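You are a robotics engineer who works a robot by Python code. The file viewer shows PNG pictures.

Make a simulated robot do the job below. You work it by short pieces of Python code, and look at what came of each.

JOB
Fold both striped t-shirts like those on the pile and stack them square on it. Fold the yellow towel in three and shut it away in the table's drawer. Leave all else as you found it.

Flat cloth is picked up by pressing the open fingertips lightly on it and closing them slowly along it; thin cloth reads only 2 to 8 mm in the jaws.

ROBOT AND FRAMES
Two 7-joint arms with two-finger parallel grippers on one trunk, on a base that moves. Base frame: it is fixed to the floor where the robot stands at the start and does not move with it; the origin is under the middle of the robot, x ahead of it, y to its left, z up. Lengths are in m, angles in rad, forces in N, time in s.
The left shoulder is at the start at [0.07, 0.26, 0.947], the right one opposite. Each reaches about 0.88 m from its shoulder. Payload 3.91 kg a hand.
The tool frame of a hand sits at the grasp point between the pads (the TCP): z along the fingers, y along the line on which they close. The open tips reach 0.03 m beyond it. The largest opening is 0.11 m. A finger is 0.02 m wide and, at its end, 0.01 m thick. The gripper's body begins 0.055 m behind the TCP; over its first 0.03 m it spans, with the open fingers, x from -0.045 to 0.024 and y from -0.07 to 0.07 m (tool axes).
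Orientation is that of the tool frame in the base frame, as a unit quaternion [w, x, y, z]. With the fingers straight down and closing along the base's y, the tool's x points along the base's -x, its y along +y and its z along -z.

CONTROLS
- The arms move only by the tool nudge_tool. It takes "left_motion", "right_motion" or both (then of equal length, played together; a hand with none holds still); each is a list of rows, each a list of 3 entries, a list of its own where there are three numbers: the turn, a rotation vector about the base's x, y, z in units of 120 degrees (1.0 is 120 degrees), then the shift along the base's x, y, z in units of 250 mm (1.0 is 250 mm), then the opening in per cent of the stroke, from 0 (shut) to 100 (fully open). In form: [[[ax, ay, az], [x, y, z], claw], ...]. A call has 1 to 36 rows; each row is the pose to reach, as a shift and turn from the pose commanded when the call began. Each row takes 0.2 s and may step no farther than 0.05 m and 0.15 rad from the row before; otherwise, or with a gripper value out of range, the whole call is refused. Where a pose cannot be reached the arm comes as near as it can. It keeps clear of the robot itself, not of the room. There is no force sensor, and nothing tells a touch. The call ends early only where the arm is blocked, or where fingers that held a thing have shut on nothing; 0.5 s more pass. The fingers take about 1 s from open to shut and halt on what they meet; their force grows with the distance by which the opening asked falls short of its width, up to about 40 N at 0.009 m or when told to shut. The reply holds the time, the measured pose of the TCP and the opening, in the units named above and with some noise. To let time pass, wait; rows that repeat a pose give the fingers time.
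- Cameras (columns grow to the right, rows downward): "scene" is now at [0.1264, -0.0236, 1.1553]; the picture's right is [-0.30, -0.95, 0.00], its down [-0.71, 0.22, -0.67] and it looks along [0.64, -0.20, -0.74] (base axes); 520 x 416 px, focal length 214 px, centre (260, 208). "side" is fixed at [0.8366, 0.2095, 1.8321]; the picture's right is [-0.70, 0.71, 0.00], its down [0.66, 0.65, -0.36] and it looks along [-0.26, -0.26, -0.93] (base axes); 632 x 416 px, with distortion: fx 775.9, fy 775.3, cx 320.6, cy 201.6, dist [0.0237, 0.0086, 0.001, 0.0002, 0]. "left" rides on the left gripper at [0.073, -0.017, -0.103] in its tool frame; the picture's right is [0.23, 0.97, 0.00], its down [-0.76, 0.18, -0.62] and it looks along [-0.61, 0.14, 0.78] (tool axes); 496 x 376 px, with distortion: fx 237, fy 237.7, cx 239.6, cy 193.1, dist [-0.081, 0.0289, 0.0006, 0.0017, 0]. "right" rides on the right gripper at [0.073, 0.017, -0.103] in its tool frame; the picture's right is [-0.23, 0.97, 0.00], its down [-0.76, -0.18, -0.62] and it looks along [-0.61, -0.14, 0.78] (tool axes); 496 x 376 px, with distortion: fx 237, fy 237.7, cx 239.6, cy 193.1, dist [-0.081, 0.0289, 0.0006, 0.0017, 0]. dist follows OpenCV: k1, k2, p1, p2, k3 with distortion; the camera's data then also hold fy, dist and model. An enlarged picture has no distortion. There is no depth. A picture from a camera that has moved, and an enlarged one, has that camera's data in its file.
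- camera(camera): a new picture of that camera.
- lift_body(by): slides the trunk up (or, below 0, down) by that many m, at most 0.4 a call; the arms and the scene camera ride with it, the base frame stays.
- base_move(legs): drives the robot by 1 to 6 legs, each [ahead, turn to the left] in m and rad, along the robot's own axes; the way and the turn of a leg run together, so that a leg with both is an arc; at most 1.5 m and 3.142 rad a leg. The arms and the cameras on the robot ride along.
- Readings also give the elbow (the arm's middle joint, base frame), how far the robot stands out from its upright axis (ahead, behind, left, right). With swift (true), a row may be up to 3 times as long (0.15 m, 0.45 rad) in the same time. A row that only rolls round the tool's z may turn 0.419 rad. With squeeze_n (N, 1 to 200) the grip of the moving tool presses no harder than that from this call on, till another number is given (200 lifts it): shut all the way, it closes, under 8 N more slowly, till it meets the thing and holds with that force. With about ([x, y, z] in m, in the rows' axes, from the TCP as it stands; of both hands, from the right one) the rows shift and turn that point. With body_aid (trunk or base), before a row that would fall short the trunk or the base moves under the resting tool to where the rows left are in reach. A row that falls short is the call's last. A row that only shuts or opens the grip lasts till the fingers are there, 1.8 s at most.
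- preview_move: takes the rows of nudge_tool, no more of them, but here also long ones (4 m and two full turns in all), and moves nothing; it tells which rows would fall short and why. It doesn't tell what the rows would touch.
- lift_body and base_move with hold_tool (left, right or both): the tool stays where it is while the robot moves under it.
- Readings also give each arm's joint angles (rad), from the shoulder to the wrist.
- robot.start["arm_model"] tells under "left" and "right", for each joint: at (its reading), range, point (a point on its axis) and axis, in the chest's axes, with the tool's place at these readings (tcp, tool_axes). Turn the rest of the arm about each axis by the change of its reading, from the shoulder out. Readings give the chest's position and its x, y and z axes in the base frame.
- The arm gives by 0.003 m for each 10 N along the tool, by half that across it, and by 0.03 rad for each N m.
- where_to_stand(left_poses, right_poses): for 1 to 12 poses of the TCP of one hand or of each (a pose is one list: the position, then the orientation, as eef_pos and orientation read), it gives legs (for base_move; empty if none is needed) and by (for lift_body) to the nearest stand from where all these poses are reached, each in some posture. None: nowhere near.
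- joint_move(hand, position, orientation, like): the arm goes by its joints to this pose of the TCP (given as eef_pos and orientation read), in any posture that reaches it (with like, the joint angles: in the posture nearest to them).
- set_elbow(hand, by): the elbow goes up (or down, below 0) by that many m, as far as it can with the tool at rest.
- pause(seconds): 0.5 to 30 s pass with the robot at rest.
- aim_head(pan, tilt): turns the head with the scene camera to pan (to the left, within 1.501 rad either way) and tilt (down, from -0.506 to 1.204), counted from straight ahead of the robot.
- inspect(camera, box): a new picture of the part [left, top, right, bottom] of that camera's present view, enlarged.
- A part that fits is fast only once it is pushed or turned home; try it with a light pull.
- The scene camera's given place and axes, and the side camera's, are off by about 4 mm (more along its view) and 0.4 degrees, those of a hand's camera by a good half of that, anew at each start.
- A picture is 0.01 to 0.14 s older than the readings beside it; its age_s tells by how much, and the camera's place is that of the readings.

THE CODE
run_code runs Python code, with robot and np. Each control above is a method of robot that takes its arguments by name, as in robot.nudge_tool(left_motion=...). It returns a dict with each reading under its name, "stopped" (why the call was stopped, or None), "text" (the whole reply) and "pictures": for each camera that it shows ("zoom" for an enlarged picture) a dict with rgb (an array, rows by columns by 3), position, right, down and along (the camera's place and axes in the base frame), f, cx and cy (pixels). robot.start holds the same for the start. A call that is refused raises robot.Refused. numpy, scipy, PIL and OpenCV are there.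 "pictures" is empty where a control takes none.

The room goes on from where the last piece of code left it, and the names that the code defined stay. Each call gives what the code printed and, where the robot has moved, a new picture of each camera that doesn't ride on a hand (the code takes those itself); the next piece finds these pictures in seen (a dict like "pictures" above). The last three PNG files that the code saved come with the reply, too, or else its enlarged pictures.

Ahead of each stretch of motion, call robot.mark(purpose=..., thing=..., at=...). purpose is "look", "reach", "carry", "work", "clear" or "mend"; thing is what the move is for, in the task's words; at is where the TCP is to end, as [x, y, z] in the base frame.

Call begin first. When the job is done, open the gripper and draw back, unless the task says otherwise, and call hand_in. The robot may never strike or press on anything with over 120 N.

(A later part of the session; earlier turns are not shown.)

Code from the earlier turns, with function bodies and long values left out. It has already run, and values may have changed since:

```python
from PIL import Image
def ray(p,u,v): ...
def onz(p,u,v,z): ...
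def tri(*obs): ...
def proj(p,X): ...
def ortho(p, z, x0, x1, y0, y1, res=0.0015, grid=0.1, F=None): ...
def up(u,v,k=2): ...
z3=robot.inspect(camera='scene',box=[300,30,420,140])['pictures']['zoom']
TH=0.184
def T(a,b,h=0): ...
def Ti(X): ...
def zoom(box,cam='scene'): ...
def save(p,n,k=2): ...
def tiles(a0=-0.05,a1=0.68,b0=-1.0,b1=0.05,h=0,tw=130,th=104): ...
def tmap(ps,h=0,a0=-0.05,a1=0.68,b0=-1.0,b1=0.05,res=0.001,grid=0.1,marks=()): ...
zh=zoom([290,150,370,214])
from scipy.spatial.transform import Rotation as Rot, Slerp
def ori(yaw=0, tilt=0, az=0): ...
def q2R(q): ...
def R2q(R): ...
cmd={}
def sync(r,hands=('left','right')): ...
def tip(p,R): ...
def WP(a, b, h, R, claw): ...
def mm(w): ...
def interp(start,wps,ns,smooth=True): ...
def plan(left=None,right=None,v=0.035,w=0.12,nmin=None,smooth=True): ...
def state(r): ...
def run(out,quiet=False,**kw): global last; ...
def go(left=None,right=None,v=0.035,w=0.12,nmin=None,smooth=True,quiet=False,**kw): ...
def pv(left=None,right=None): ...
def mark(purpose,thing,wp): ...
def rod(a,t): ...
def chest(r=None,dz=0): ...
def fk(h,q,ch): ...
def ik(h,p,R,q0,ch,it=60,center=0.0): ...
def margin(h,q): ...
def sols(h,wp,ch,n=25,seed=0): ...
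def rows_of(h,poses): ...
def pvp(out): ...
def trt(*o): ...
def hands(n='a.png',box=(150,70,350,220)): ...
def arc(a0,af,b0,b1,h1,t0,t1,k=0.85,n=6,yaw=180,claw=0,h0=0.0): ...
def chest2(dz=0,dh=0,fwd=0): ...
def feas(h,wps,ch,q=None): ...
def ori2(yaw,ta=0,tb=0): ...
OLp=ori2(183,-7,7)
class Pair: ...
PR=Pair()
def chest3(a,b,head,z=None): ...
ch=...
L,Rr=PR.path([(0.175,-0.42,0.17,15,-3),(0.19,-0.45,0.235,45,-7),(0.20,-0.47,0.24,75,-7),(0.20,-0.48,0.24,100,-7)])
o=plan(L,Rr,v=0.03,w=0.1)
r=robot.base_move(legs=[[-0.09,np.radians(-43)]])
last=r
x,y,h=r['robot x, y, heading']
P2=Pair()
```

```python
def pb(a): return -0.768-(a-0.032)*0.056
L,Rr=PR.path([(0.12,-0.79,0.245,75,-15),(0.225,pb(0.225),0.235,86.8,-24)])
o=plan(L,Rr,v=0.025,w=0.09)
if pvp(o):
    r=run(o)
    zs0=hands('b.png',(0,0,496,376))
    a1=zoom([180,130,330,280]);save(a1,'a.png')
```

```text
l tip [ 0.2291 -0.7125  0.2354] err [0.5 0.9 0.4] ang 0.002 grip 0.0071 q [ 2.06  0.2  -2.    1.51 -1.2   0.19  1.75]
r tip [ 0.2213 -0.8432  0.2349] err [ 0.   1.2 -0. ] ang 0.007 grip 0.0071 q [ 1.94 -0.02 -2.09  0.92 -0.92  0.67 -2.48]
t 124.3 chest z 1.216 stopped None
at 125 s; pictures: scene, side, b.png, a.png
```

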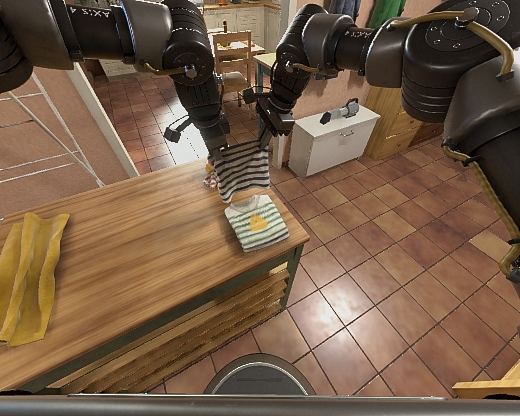

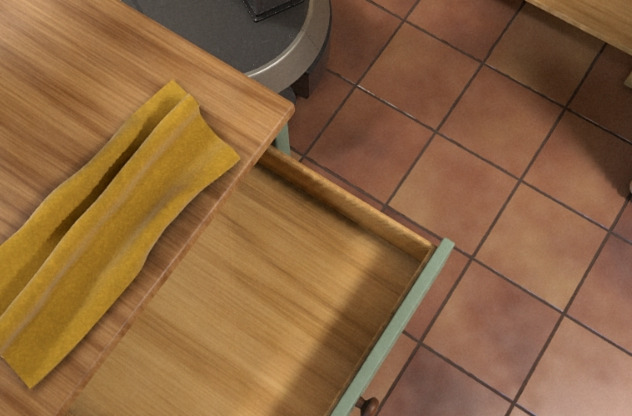

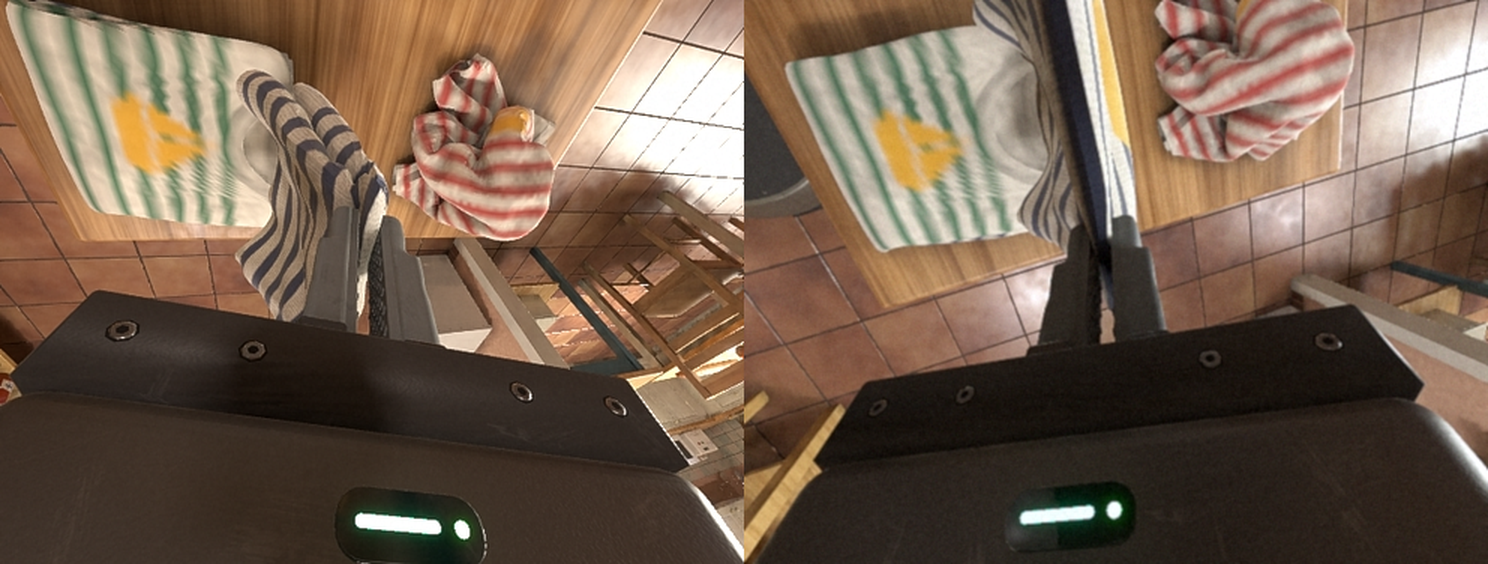

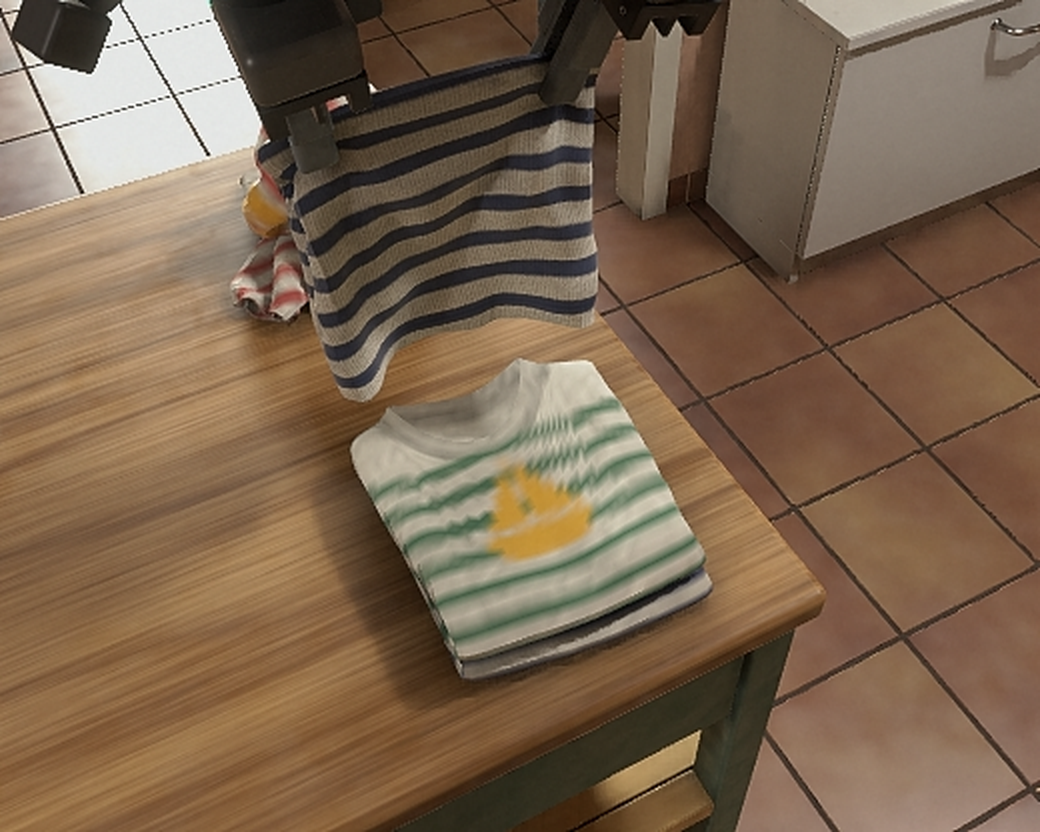

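```python
ZL,ZR=zs0
def R_(u,v): return (ZR,*up(u-744,v,1.5))
def L_(u,v): return (ZL,*up(u,v,1.5))
def S_(u,v): return (a1,*up(u,v))
print('hem left',trt(S_(362,400),L_(245,75)))
print('hem right',trt(S_(590,325),L_(236,258),R_(1018,210)))
print('pile NL',trt(S_(458,660),L_(8,3),R_(788,65)))
print('pile NR',trt(S_(705,560),L_(95,213),R_(883,250)))
print('pile FL',trt(S_(353,440),L_(290,60)))
print('boat',trt(S_(502,561),L_(112,100),R_(877,120)), trt(S_(586,535),L_(132,170),R_(910,190)))
Image.fromarray(np.hstack([np.array(tmap(p,0.032,0,0.3,-0.92,-0.65,0.0007,0.05)) for p in (ZL,ZR,a1)])).save('a.png')
ZH=(ZL,ZR)
```

```text
hem left (array([ 0.1854, -0.6996,  0.0978]), array([4.3, 4.3]))
hem right (array([ 0.1753, -0.8435,  0.1039]), array([3.7, 5.5, 8.3]))
pile NL (array([ 0.0461, -0.6959,  0.024 ]), array([2.2, 2.1, 3.1]))
pile NR (array([ 0.0423, -0.8535,  0.0215]), array([1.3, 2.3, 1.8]))
pile FL (array([ 0.2217, -0.702 ,  0.0271]), array([1.3, 1.3]))
boat (array([ 0.0903, -0.7457,  0.0297]), array([2.3, 2.9, 3.1])) (array([ 0.0885, -0.8038,  0.0241]), array([5.2, 4.2, 4.1]))
at 125 s; pictures: a.png
```

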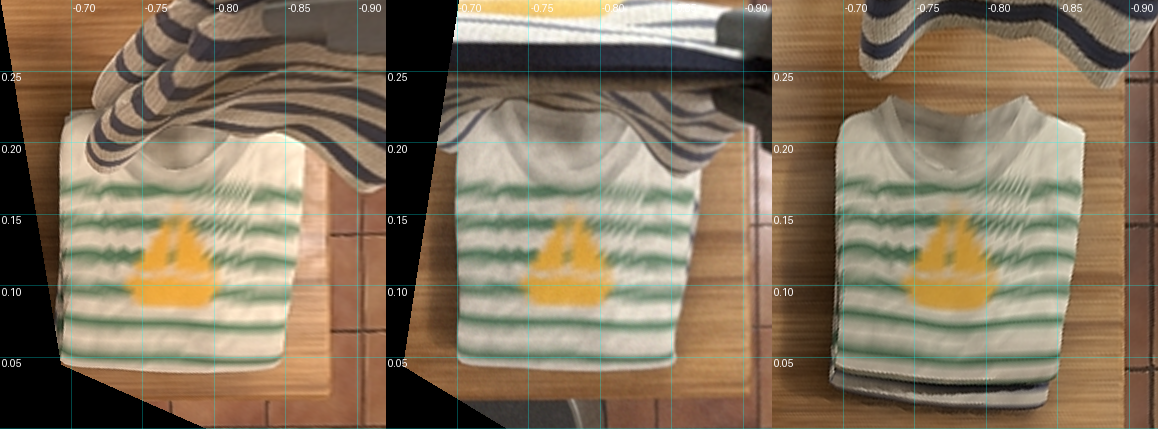

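```python
def pb(a): return -0.772-(a-0.04)*0.05
L,Rr=PR.path([(0.268,pb(0.268),0.205,87,-40),(0.278,pb(0.278),0.145,87,-44)])
o=plan(L,Rr,v=0.02,w=0.09)
if pvp(o):
    r=run(o)
    zs0=hands('b.png',(0,0,496,376))
    a1=zoom([180,130,330,280]);save(a1,'a.png')
```

```text
l tip [ 0.2807 -0.7185  0.1447] err [-0.8  0.1 -0.3] ang 0.004 grip 0.0071 q [ 1.9   0.13 -2.17  1.57 -1.08 -0.32  1.85]
r tip [ 0.2747 -0.8486  0.1448] err [ 0.1  0.8 -0.2] ang 0.002 grip 0.0071 q [ 1.72  0.11 -2.02  1.1  -0.56  0.17 -2.53]
t 129.4 chest z 1.216 stopped None
at 130 s; pictures: scene, side, b.png, a.png
```

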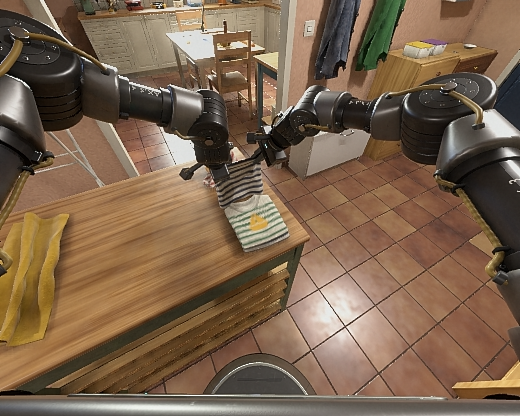

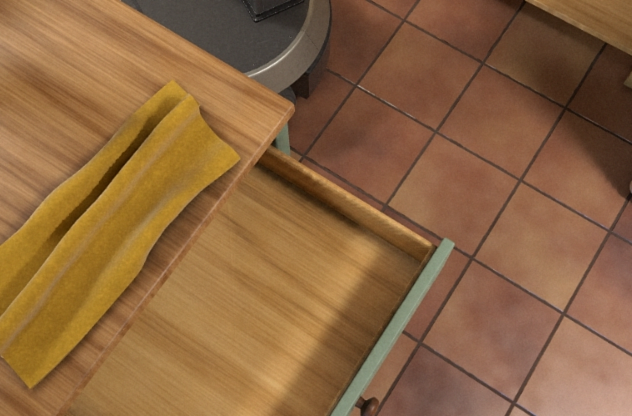

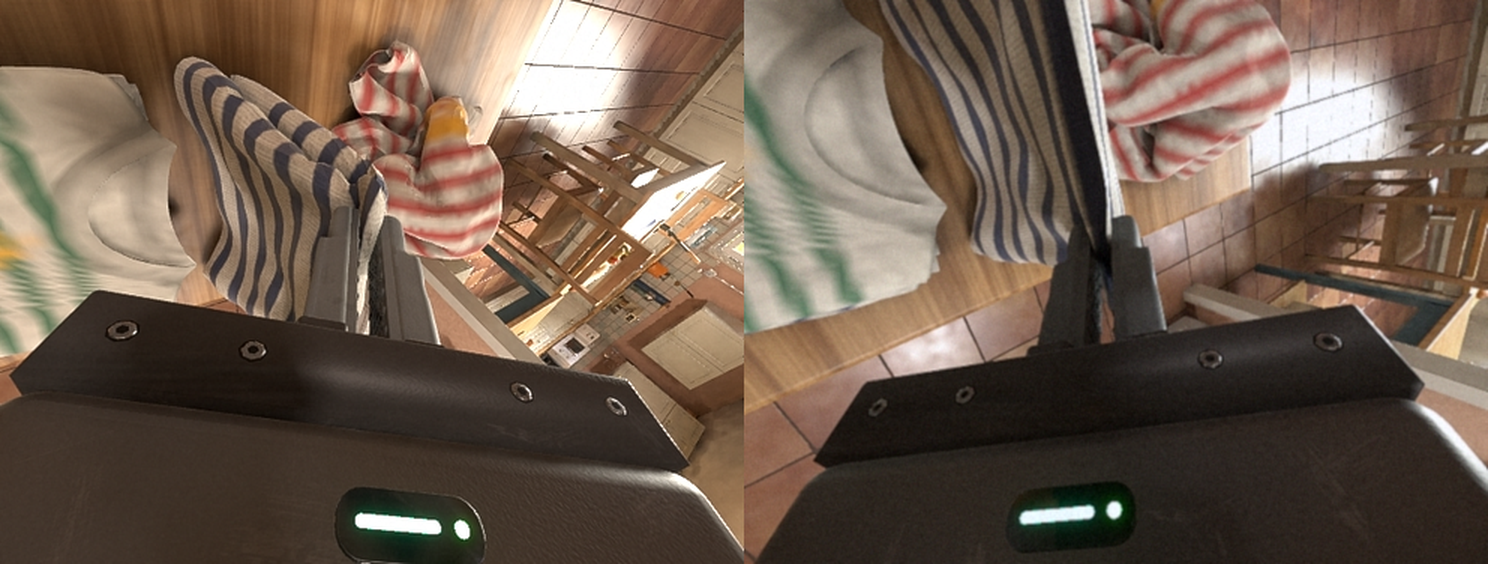

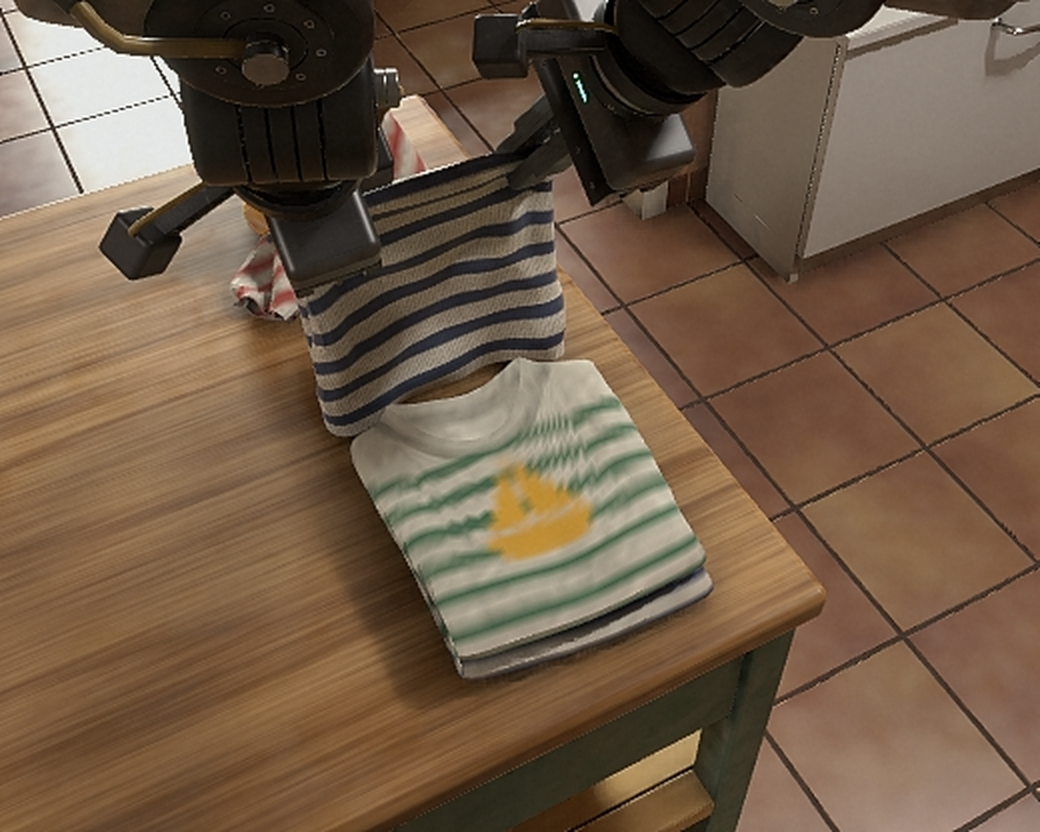

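```python
L,Rr=PR.path([(0.22,pb(0.22),0.136,87,-44),(0.16,pb(0.16),0.108,87,-44),(0.115,pb(0.115),0.076,87,-44),(0.08,pb(0.08),0.052,87,-44)])
o=plan(L,Rr,v=0.02,w=0.09)
if pvp(o):
    r=run(o)
    zs0=hands('b.png',(0,0,496,376))
    a1=zoom([190,160,320,280]);save(a1,'a.png')
    Image.fromarray(np.hstack([np.array(tmap(p,0.04,0,0.3,-0.92,-0.65,0.0007,0.05)) for p in (zs0[0],zs0[1],a1)])).save('c.png')
```

```text
l tip [ 0.0837 -0.7085  0.0519] err [ 0.2  0.1 -0.1] ang 0.004 grip 0.0071 q [ 1.79 -0.24 -2.23  1.97 -1.34 -0.49  2.68]
r tip [ 0.0766 -0.8388  0.0525] err [-0.   0.6  0.4] ang 0.004 grip 0.0071 q [ 1.62  0.49 -2.08  1.93 -0.46 -0.42 -2.5 ]
t 132.7 chest z 1.216 stopped None
at 133 s; pictures: scene, side, b.png, a.png, c.png
```

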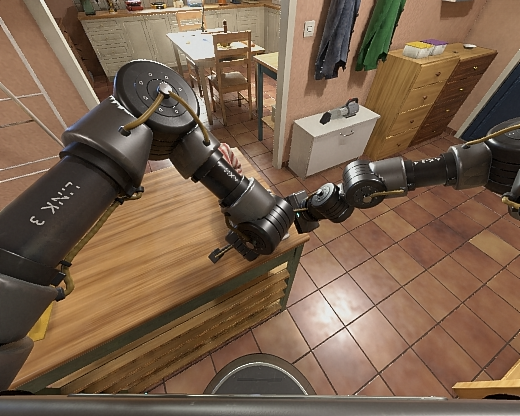

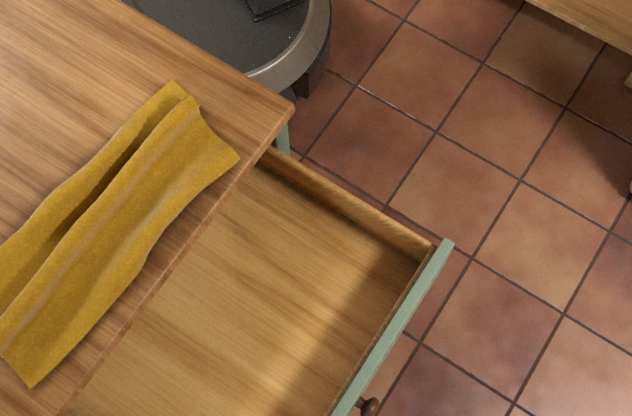

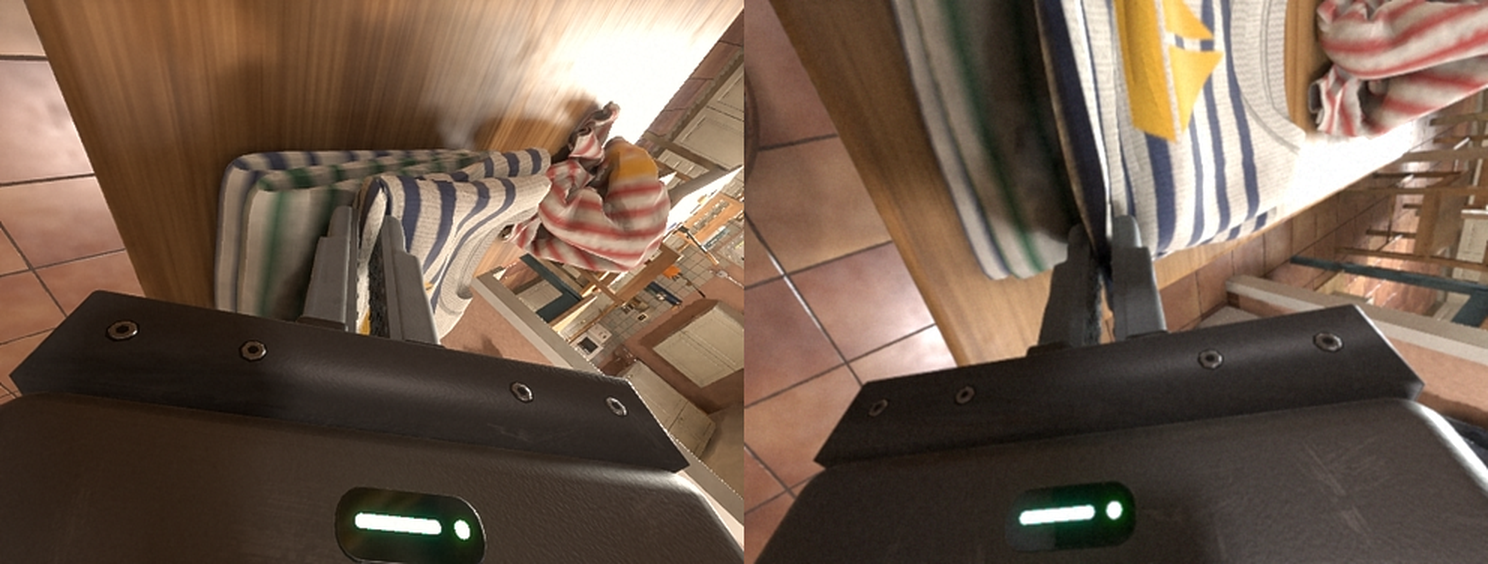

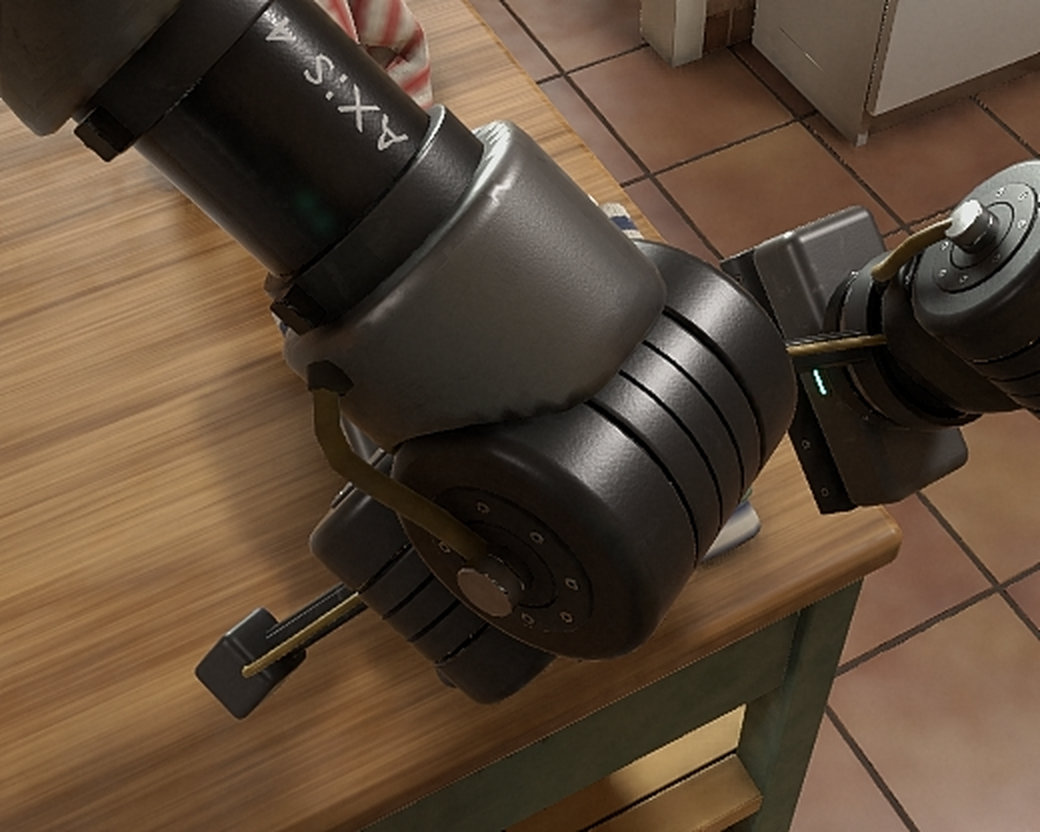

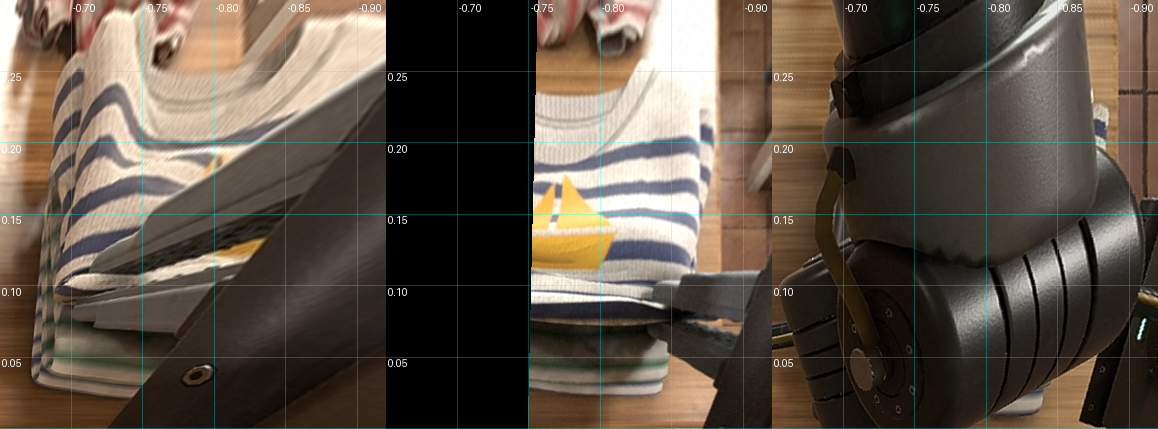

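```python
L,Rr=PR.path([(0.06,pb(0.06),0.044,87,-44),(0.06,pb(0.06),0.044,87,-44,mm(22)),(0.032,pb(0.032),0.066,87,-36,mm(26))])
L+=[WP(0.04,-0.66,0.12,ori2(262,15,-12),mm(40)),WP(0.14,-0.50,0.17,ori2(225,12,-5),mm(60))]
Rr+=[WP(0.03,-0.85,0.12,ori2(262,18,12),mm(40)),WP(0.07,-0.92,0.19,ori2(225,18,12),mm(60))]
o=plan(L,Rr,v=[0.012,0.02,0.018,0.03,0.04],nmin=[2,3,2,2,2])
if pvp(o):
    r=run({h:p[:2] for h,p in o.items()},quiet=True)
    mark('clear','folded striped t-shirt on the pile',L[-1])
    r=run({h:p[2:] for h,p in o.items()})
    a1=zoom([205,175,310,265]);save(a1,'a.png')
    tmap(a1,0.045,0,0.3,-0.92,-0.65,0.0005,0.05).save('c.png')
```

```text
l tip [ 0.1409 -0.4985  0.1694] err [ 1.   1.6 -0.6] ang 0.003 grip 0.0605 q [ 2.11  0.68 -2.06  2.33 -1.21 -0.02  1.29]
r tip [ 0.0709 -0.9197  0.1904] err [1.1 0.3 0.4] ang 0.005 grip 0.0602 q [ 1.95  0.5  -1.97  1.7  -0.94  0.25 -1.57]
t 138.1 chest z 1.217 stopped None
at 138 s; pictures: scene, side, a.png, c.png
```

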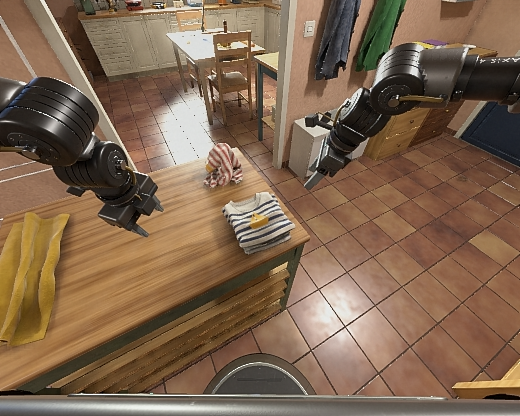

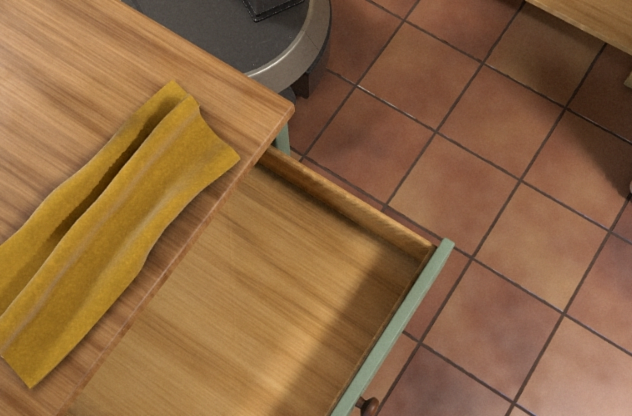

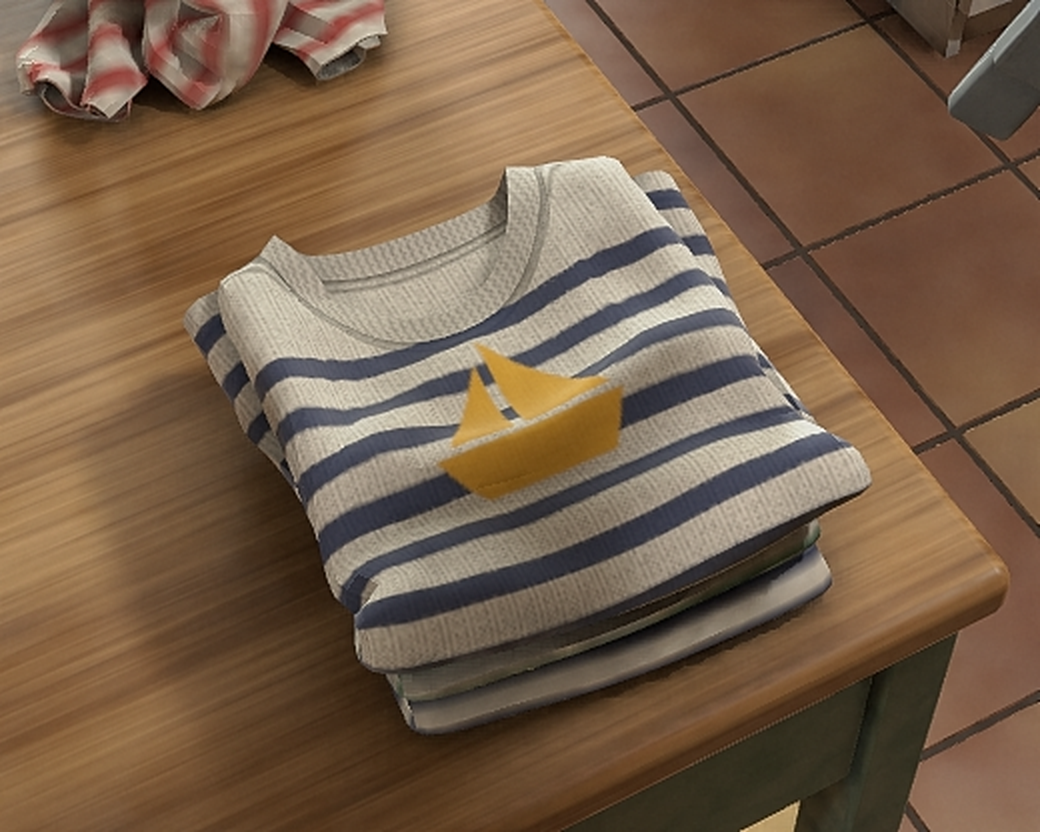

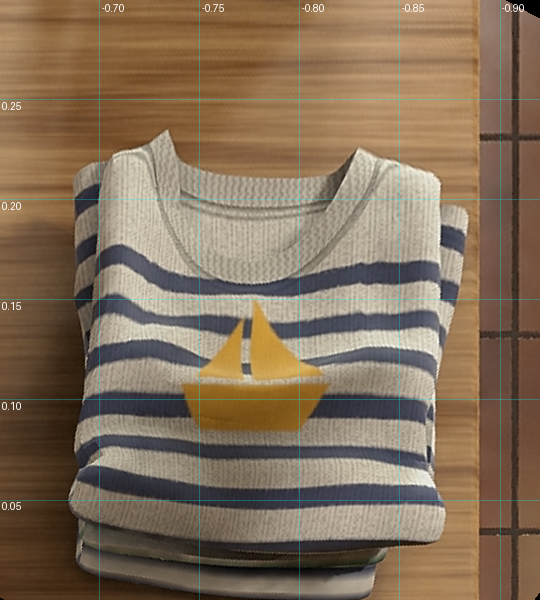

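```python
H1=zoom([195,135,255,195]);save(H1,'a.png')
def crop(p,box,k):
    return Image.fromarray(p['rgb']).crop(box).resize((int((box[2]-box[0])*k),int((box[3]-box[1])*k)),Image.BICUBIC)
A=crop(ZH[0],(250,20,390,170),5);B=crop(ZH[1],(265,0,415,120),5)
I=Image.new('RGB',(1450,750));I.paste(A,(0,0));I.paste(B,(700,0));I.save('b.png')
zs0=hands('c.png',(0,0,496,376))
```

```text
at 138 s; pictures: a.png, b.png, c.png
```

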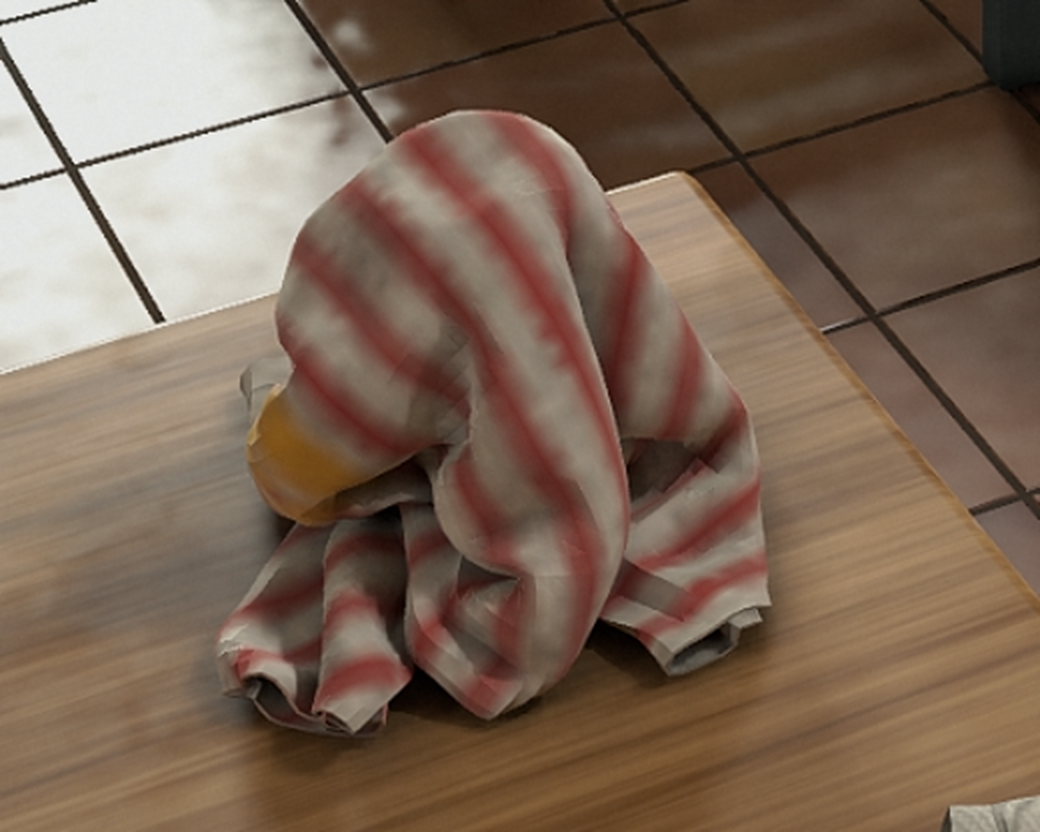

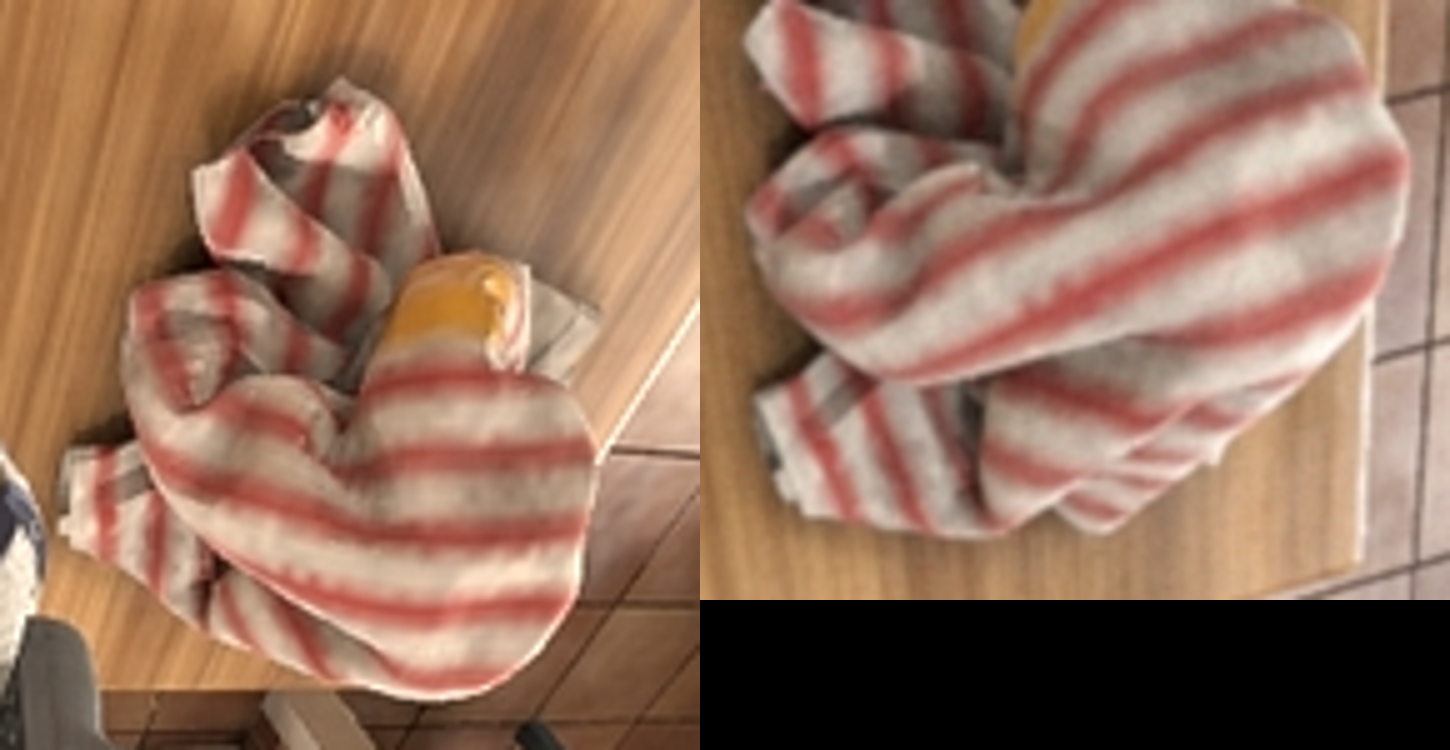

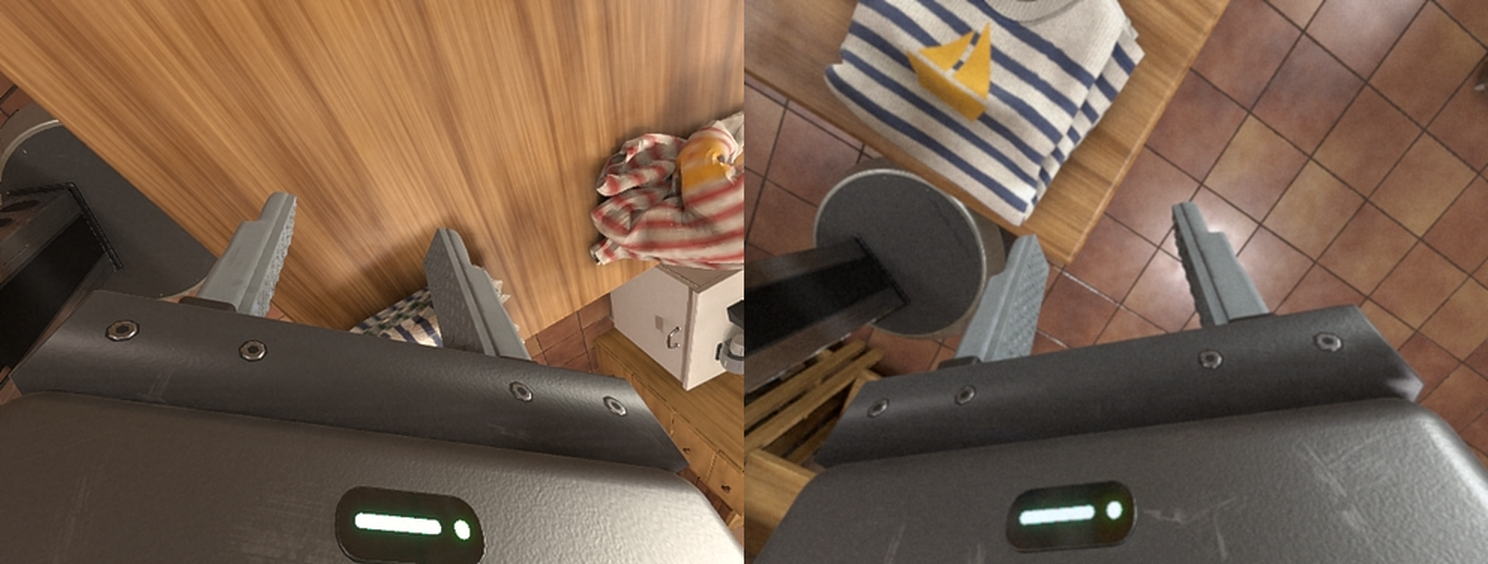

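```python
def cl(u,v): return (ZH[0],250+u/5-0.4,20+v/5-0.4)
print('cuff left',trt((zh,*up(152,625)),(H1,*up(225,690)),cl(340,80)))
print('cuff right',trt((zh,*up(262,715)),(H1,*up(350,732)),cl(195,170)))
print('hem l',trt((zh,*up(590,768)),(H1,*up(668,672)),cl(65,450)))
print('hem r',trt((zh,*up(720,735)),(H1,*up(770,605)),cl(68,548)))
print('mid',trt((zh,*up(395,747)),(H1,*up(490,716)),cl(133,290)))
print('collar',trt((zh,*up(262,315)),(z3,248,147),cl(598,310)))
print('top',trt((zh,*up(570,155)),(z3,372,40)))
Image.fromarray(np.hstack([np.array(tmap(p,0.015,0.3,0.6,-0.92,-0.65,0.0007,0.05)) for p in (ZH[0],ZH[1],zh)])).save('a.png')
zl=zoom([380,60,496,190],'left');save(zl,'b.png')
```

```text
cuff left (array([ 0.3964, -0.6785,  0.012 ]), array([0.9, 2. , 2.9]))
cuff right (array([ 0.3592, -0.7046,  0.0146]), array([1.1, 1.3, 2.2]))
hem l (array([ 0.3495, -0.7979,  0.004 ]), array([0.9, 2.2, 2.6]))
hem r (array([ 0.3627, -0.8376,  0.0033]), array([1.2, 2.2, 3. ]))
mid (array([ 0.3571, -0.744 ,  0.0037]), array([1.2, 2.6, 3.5]))
collar (array([ 0.5301, -0.7281,  0.0143]), array([2.9, 1.6, 2.7]))
top (array([ 0.4505, -0.7828,  0.1339]), array([4.6, 4.6]))
at 138 s; pictures: a.png, b.png
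```

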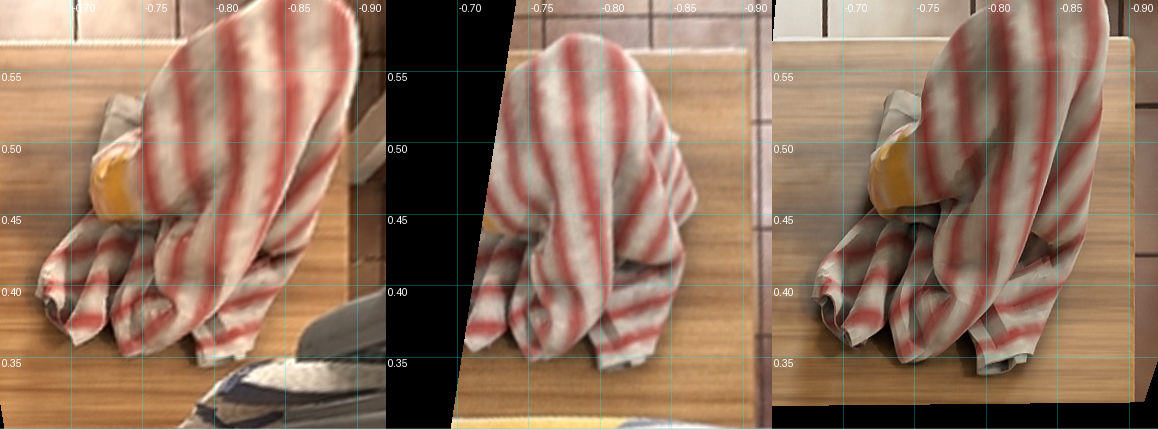

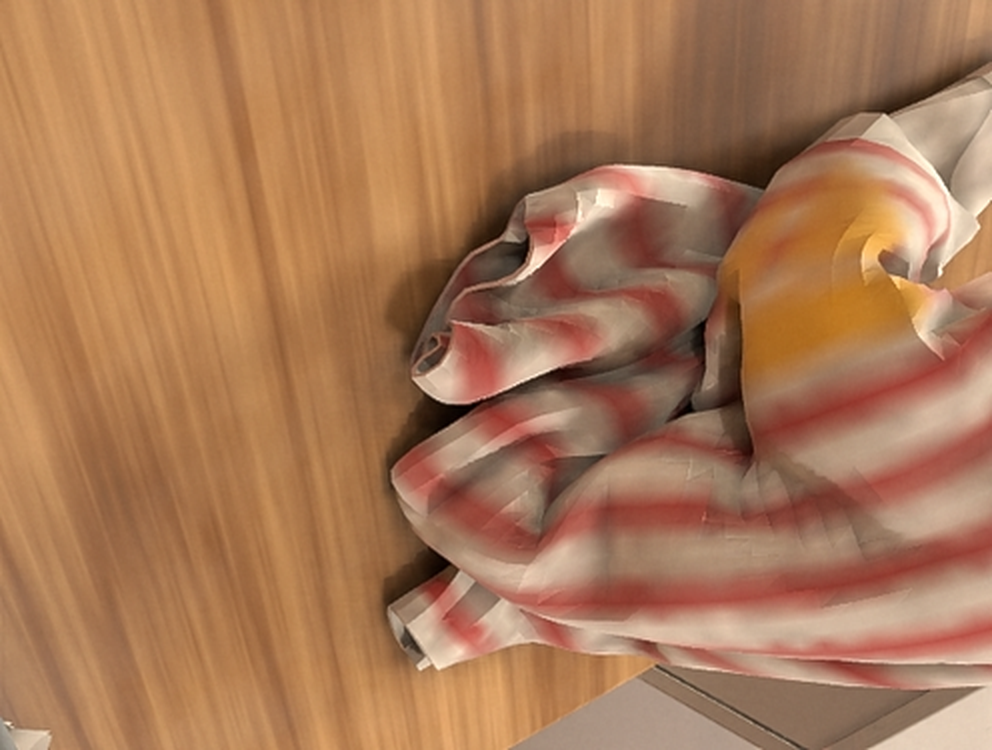

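```python
OLs=ori(147,25,-33);ORs=ori(174,25,-6)
mark('reach','crumpled striped t-shirt',WP(0.368,-0.821,0.0,ORs,0))
r=robot.base_move(legs=[[0.093,np.radians(13)]]);last=r;sync(r);print(state(r))
x,y,h=r['robot x, y, heading'];print(Ti([x,y,0]),np.degrees(h-TH))
L=[WP(0.29,-0.50,0.14,ori(190,18,-25),mm(50)),WP(0.355,-0.60,0.08,OLs,mm(45))]
Rr=[WP(0.27,-0.83,0.16,ori(200,22,5),mm(58)),WP(0.355,-0.82,0.05,ORs,mm(55))]
o=plan(L,Rr,v=0.03)
if pvp(o):
    r=run(o)
    zs0=hands('a.png',(60,0,440,280))
    save(zoom([220,110,320,210]),'b.png')
```

```text
l tip [ 0.2072 -0.4171  0.1704] err [0. 0. 0.] ang 0.000 grip 0.0605 q [ 2.11  0.68 -2.06  2.33 -1.22 -0.02  1.29]
r tip [ 0.2326 -0.8423  0.1907] err [0. 0. 0.] ang 0.000 grip 0.0602 q [ 1.95  0.5  -1.96  1.71 -0.94  0.24 -1.57]
t 140.0 chest z 1.217 stopped None
[-0.3043 -0.5513 -0.825 ] -15.183381570966816
l tip [ 0.3563 -0.5992  0.0793] err [ 1.4  0.8 -0.7] ang 0.003 grip 0.0456 q [ 1.8   0.3  -2.16  1.61 -0.81 -0.16 -0.58]
r tip [ 0.3561 -0.8191  0.0496] err [ 1.1  0.9 -0.4] ang 0.004 grip 0.0544 q [ 1.61  0.13 -1.96  1.18 -0.96 -0.17 -0.66]
t 143.8 chest z 1.217 stopped None
at 144 s; pictures: scene, side, a.png, b.png
```

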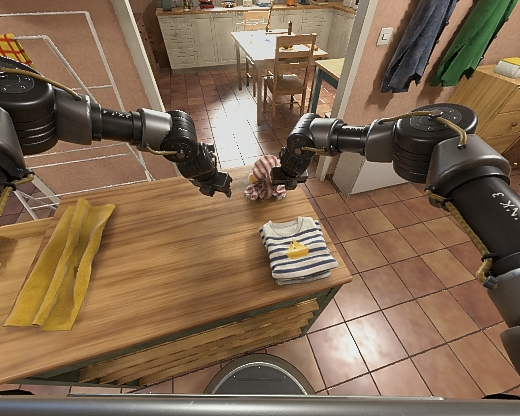

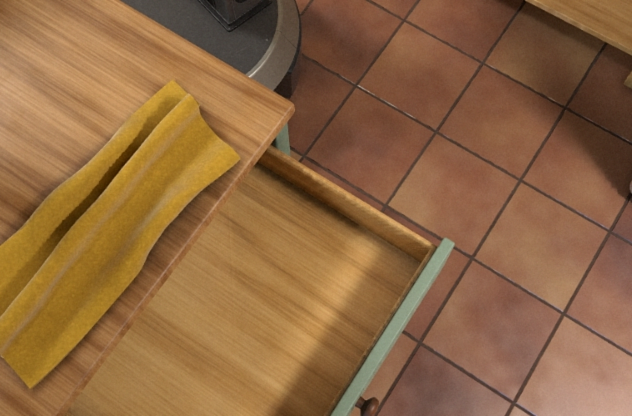

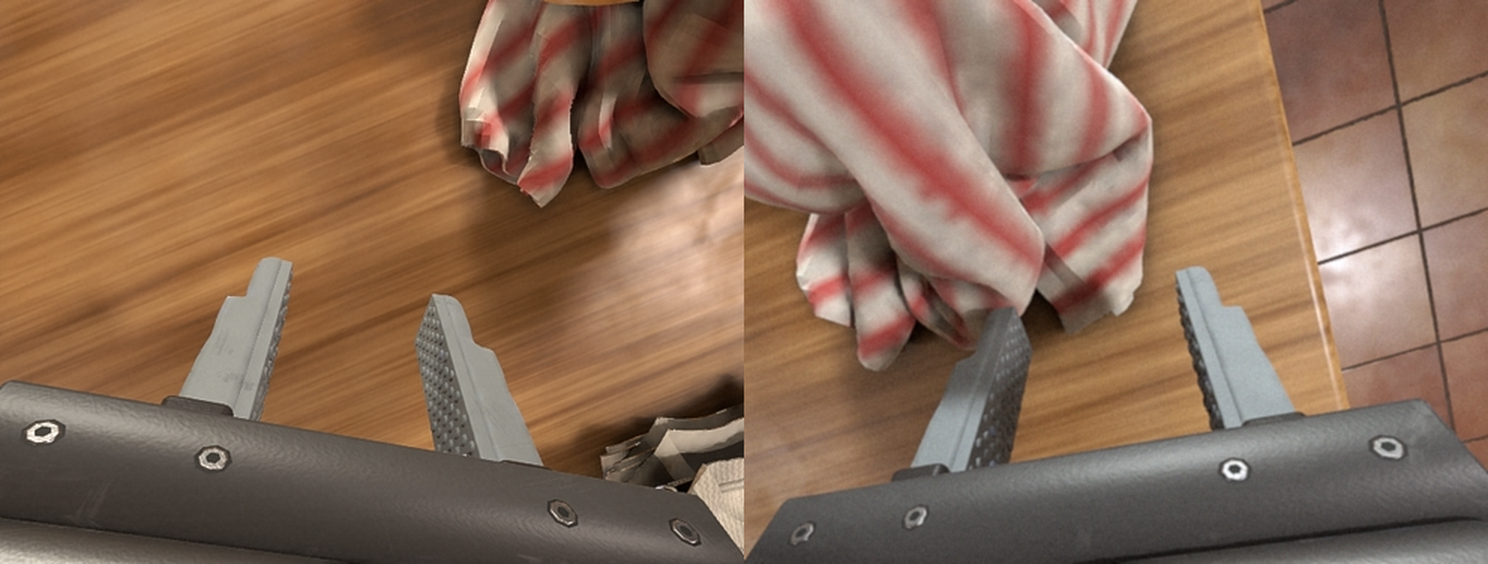

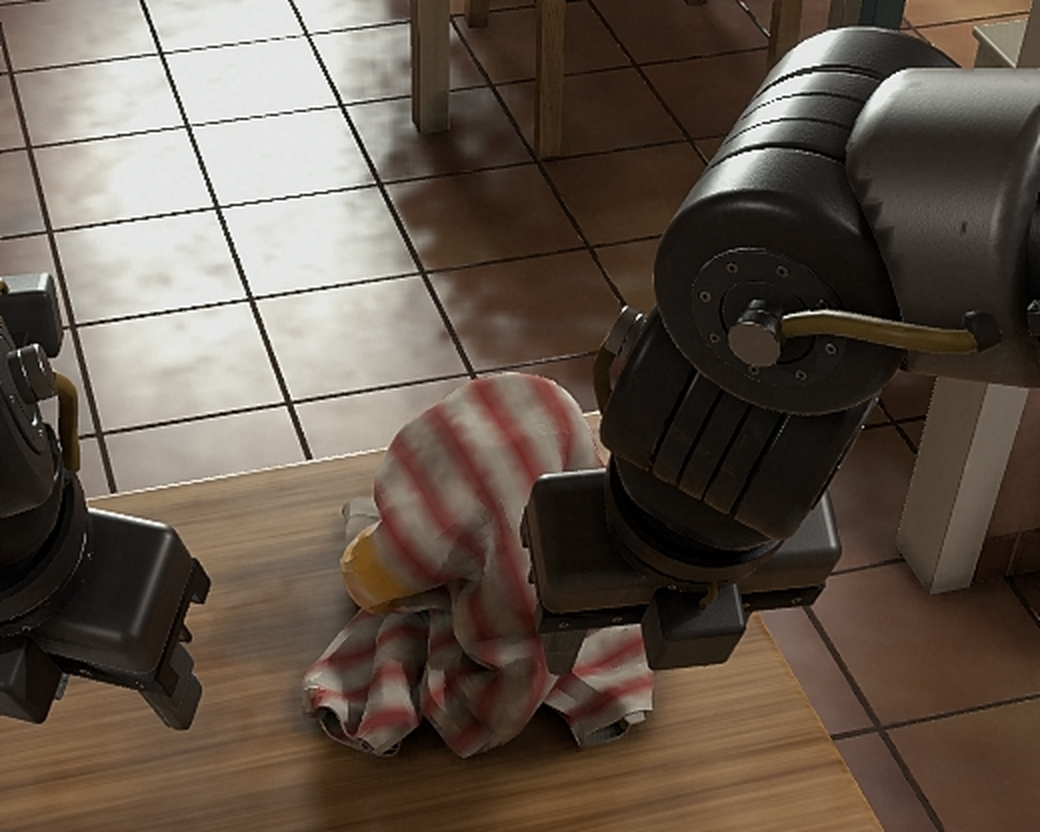

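```python
Rr=[WP(0.368,-0.822,0.02,ORs,mm(55)),WP(0.371,-0.822,0.001,ORs,mm(55))]
r=go(None,Rr,v=0.012)
zs0=hands('a.png',(60,0,440,280))
save(zoom([235,145,305,210]),'b.png')
```

```text
l tip [ 0.3559 -0.5991  0.0797] err [ 1.   0.9 -0.3] ang 0.003 grip 0.0456 q [ 1.8   0.3  -2.16  1.61 -0.81 -0.16 -0.58]
r tip [ 0.3716 -0.8215  0.0013] err [0.5 0.6 0.3] ang 0.004 grip 0.0544 q [ 1.51  0.07 -2.    1.   -0.87 -0.15 -0.75]
t 145.3 chest z 1.217 stopped None
at 146 s; pictures: scene, side, a.png, b.png
```

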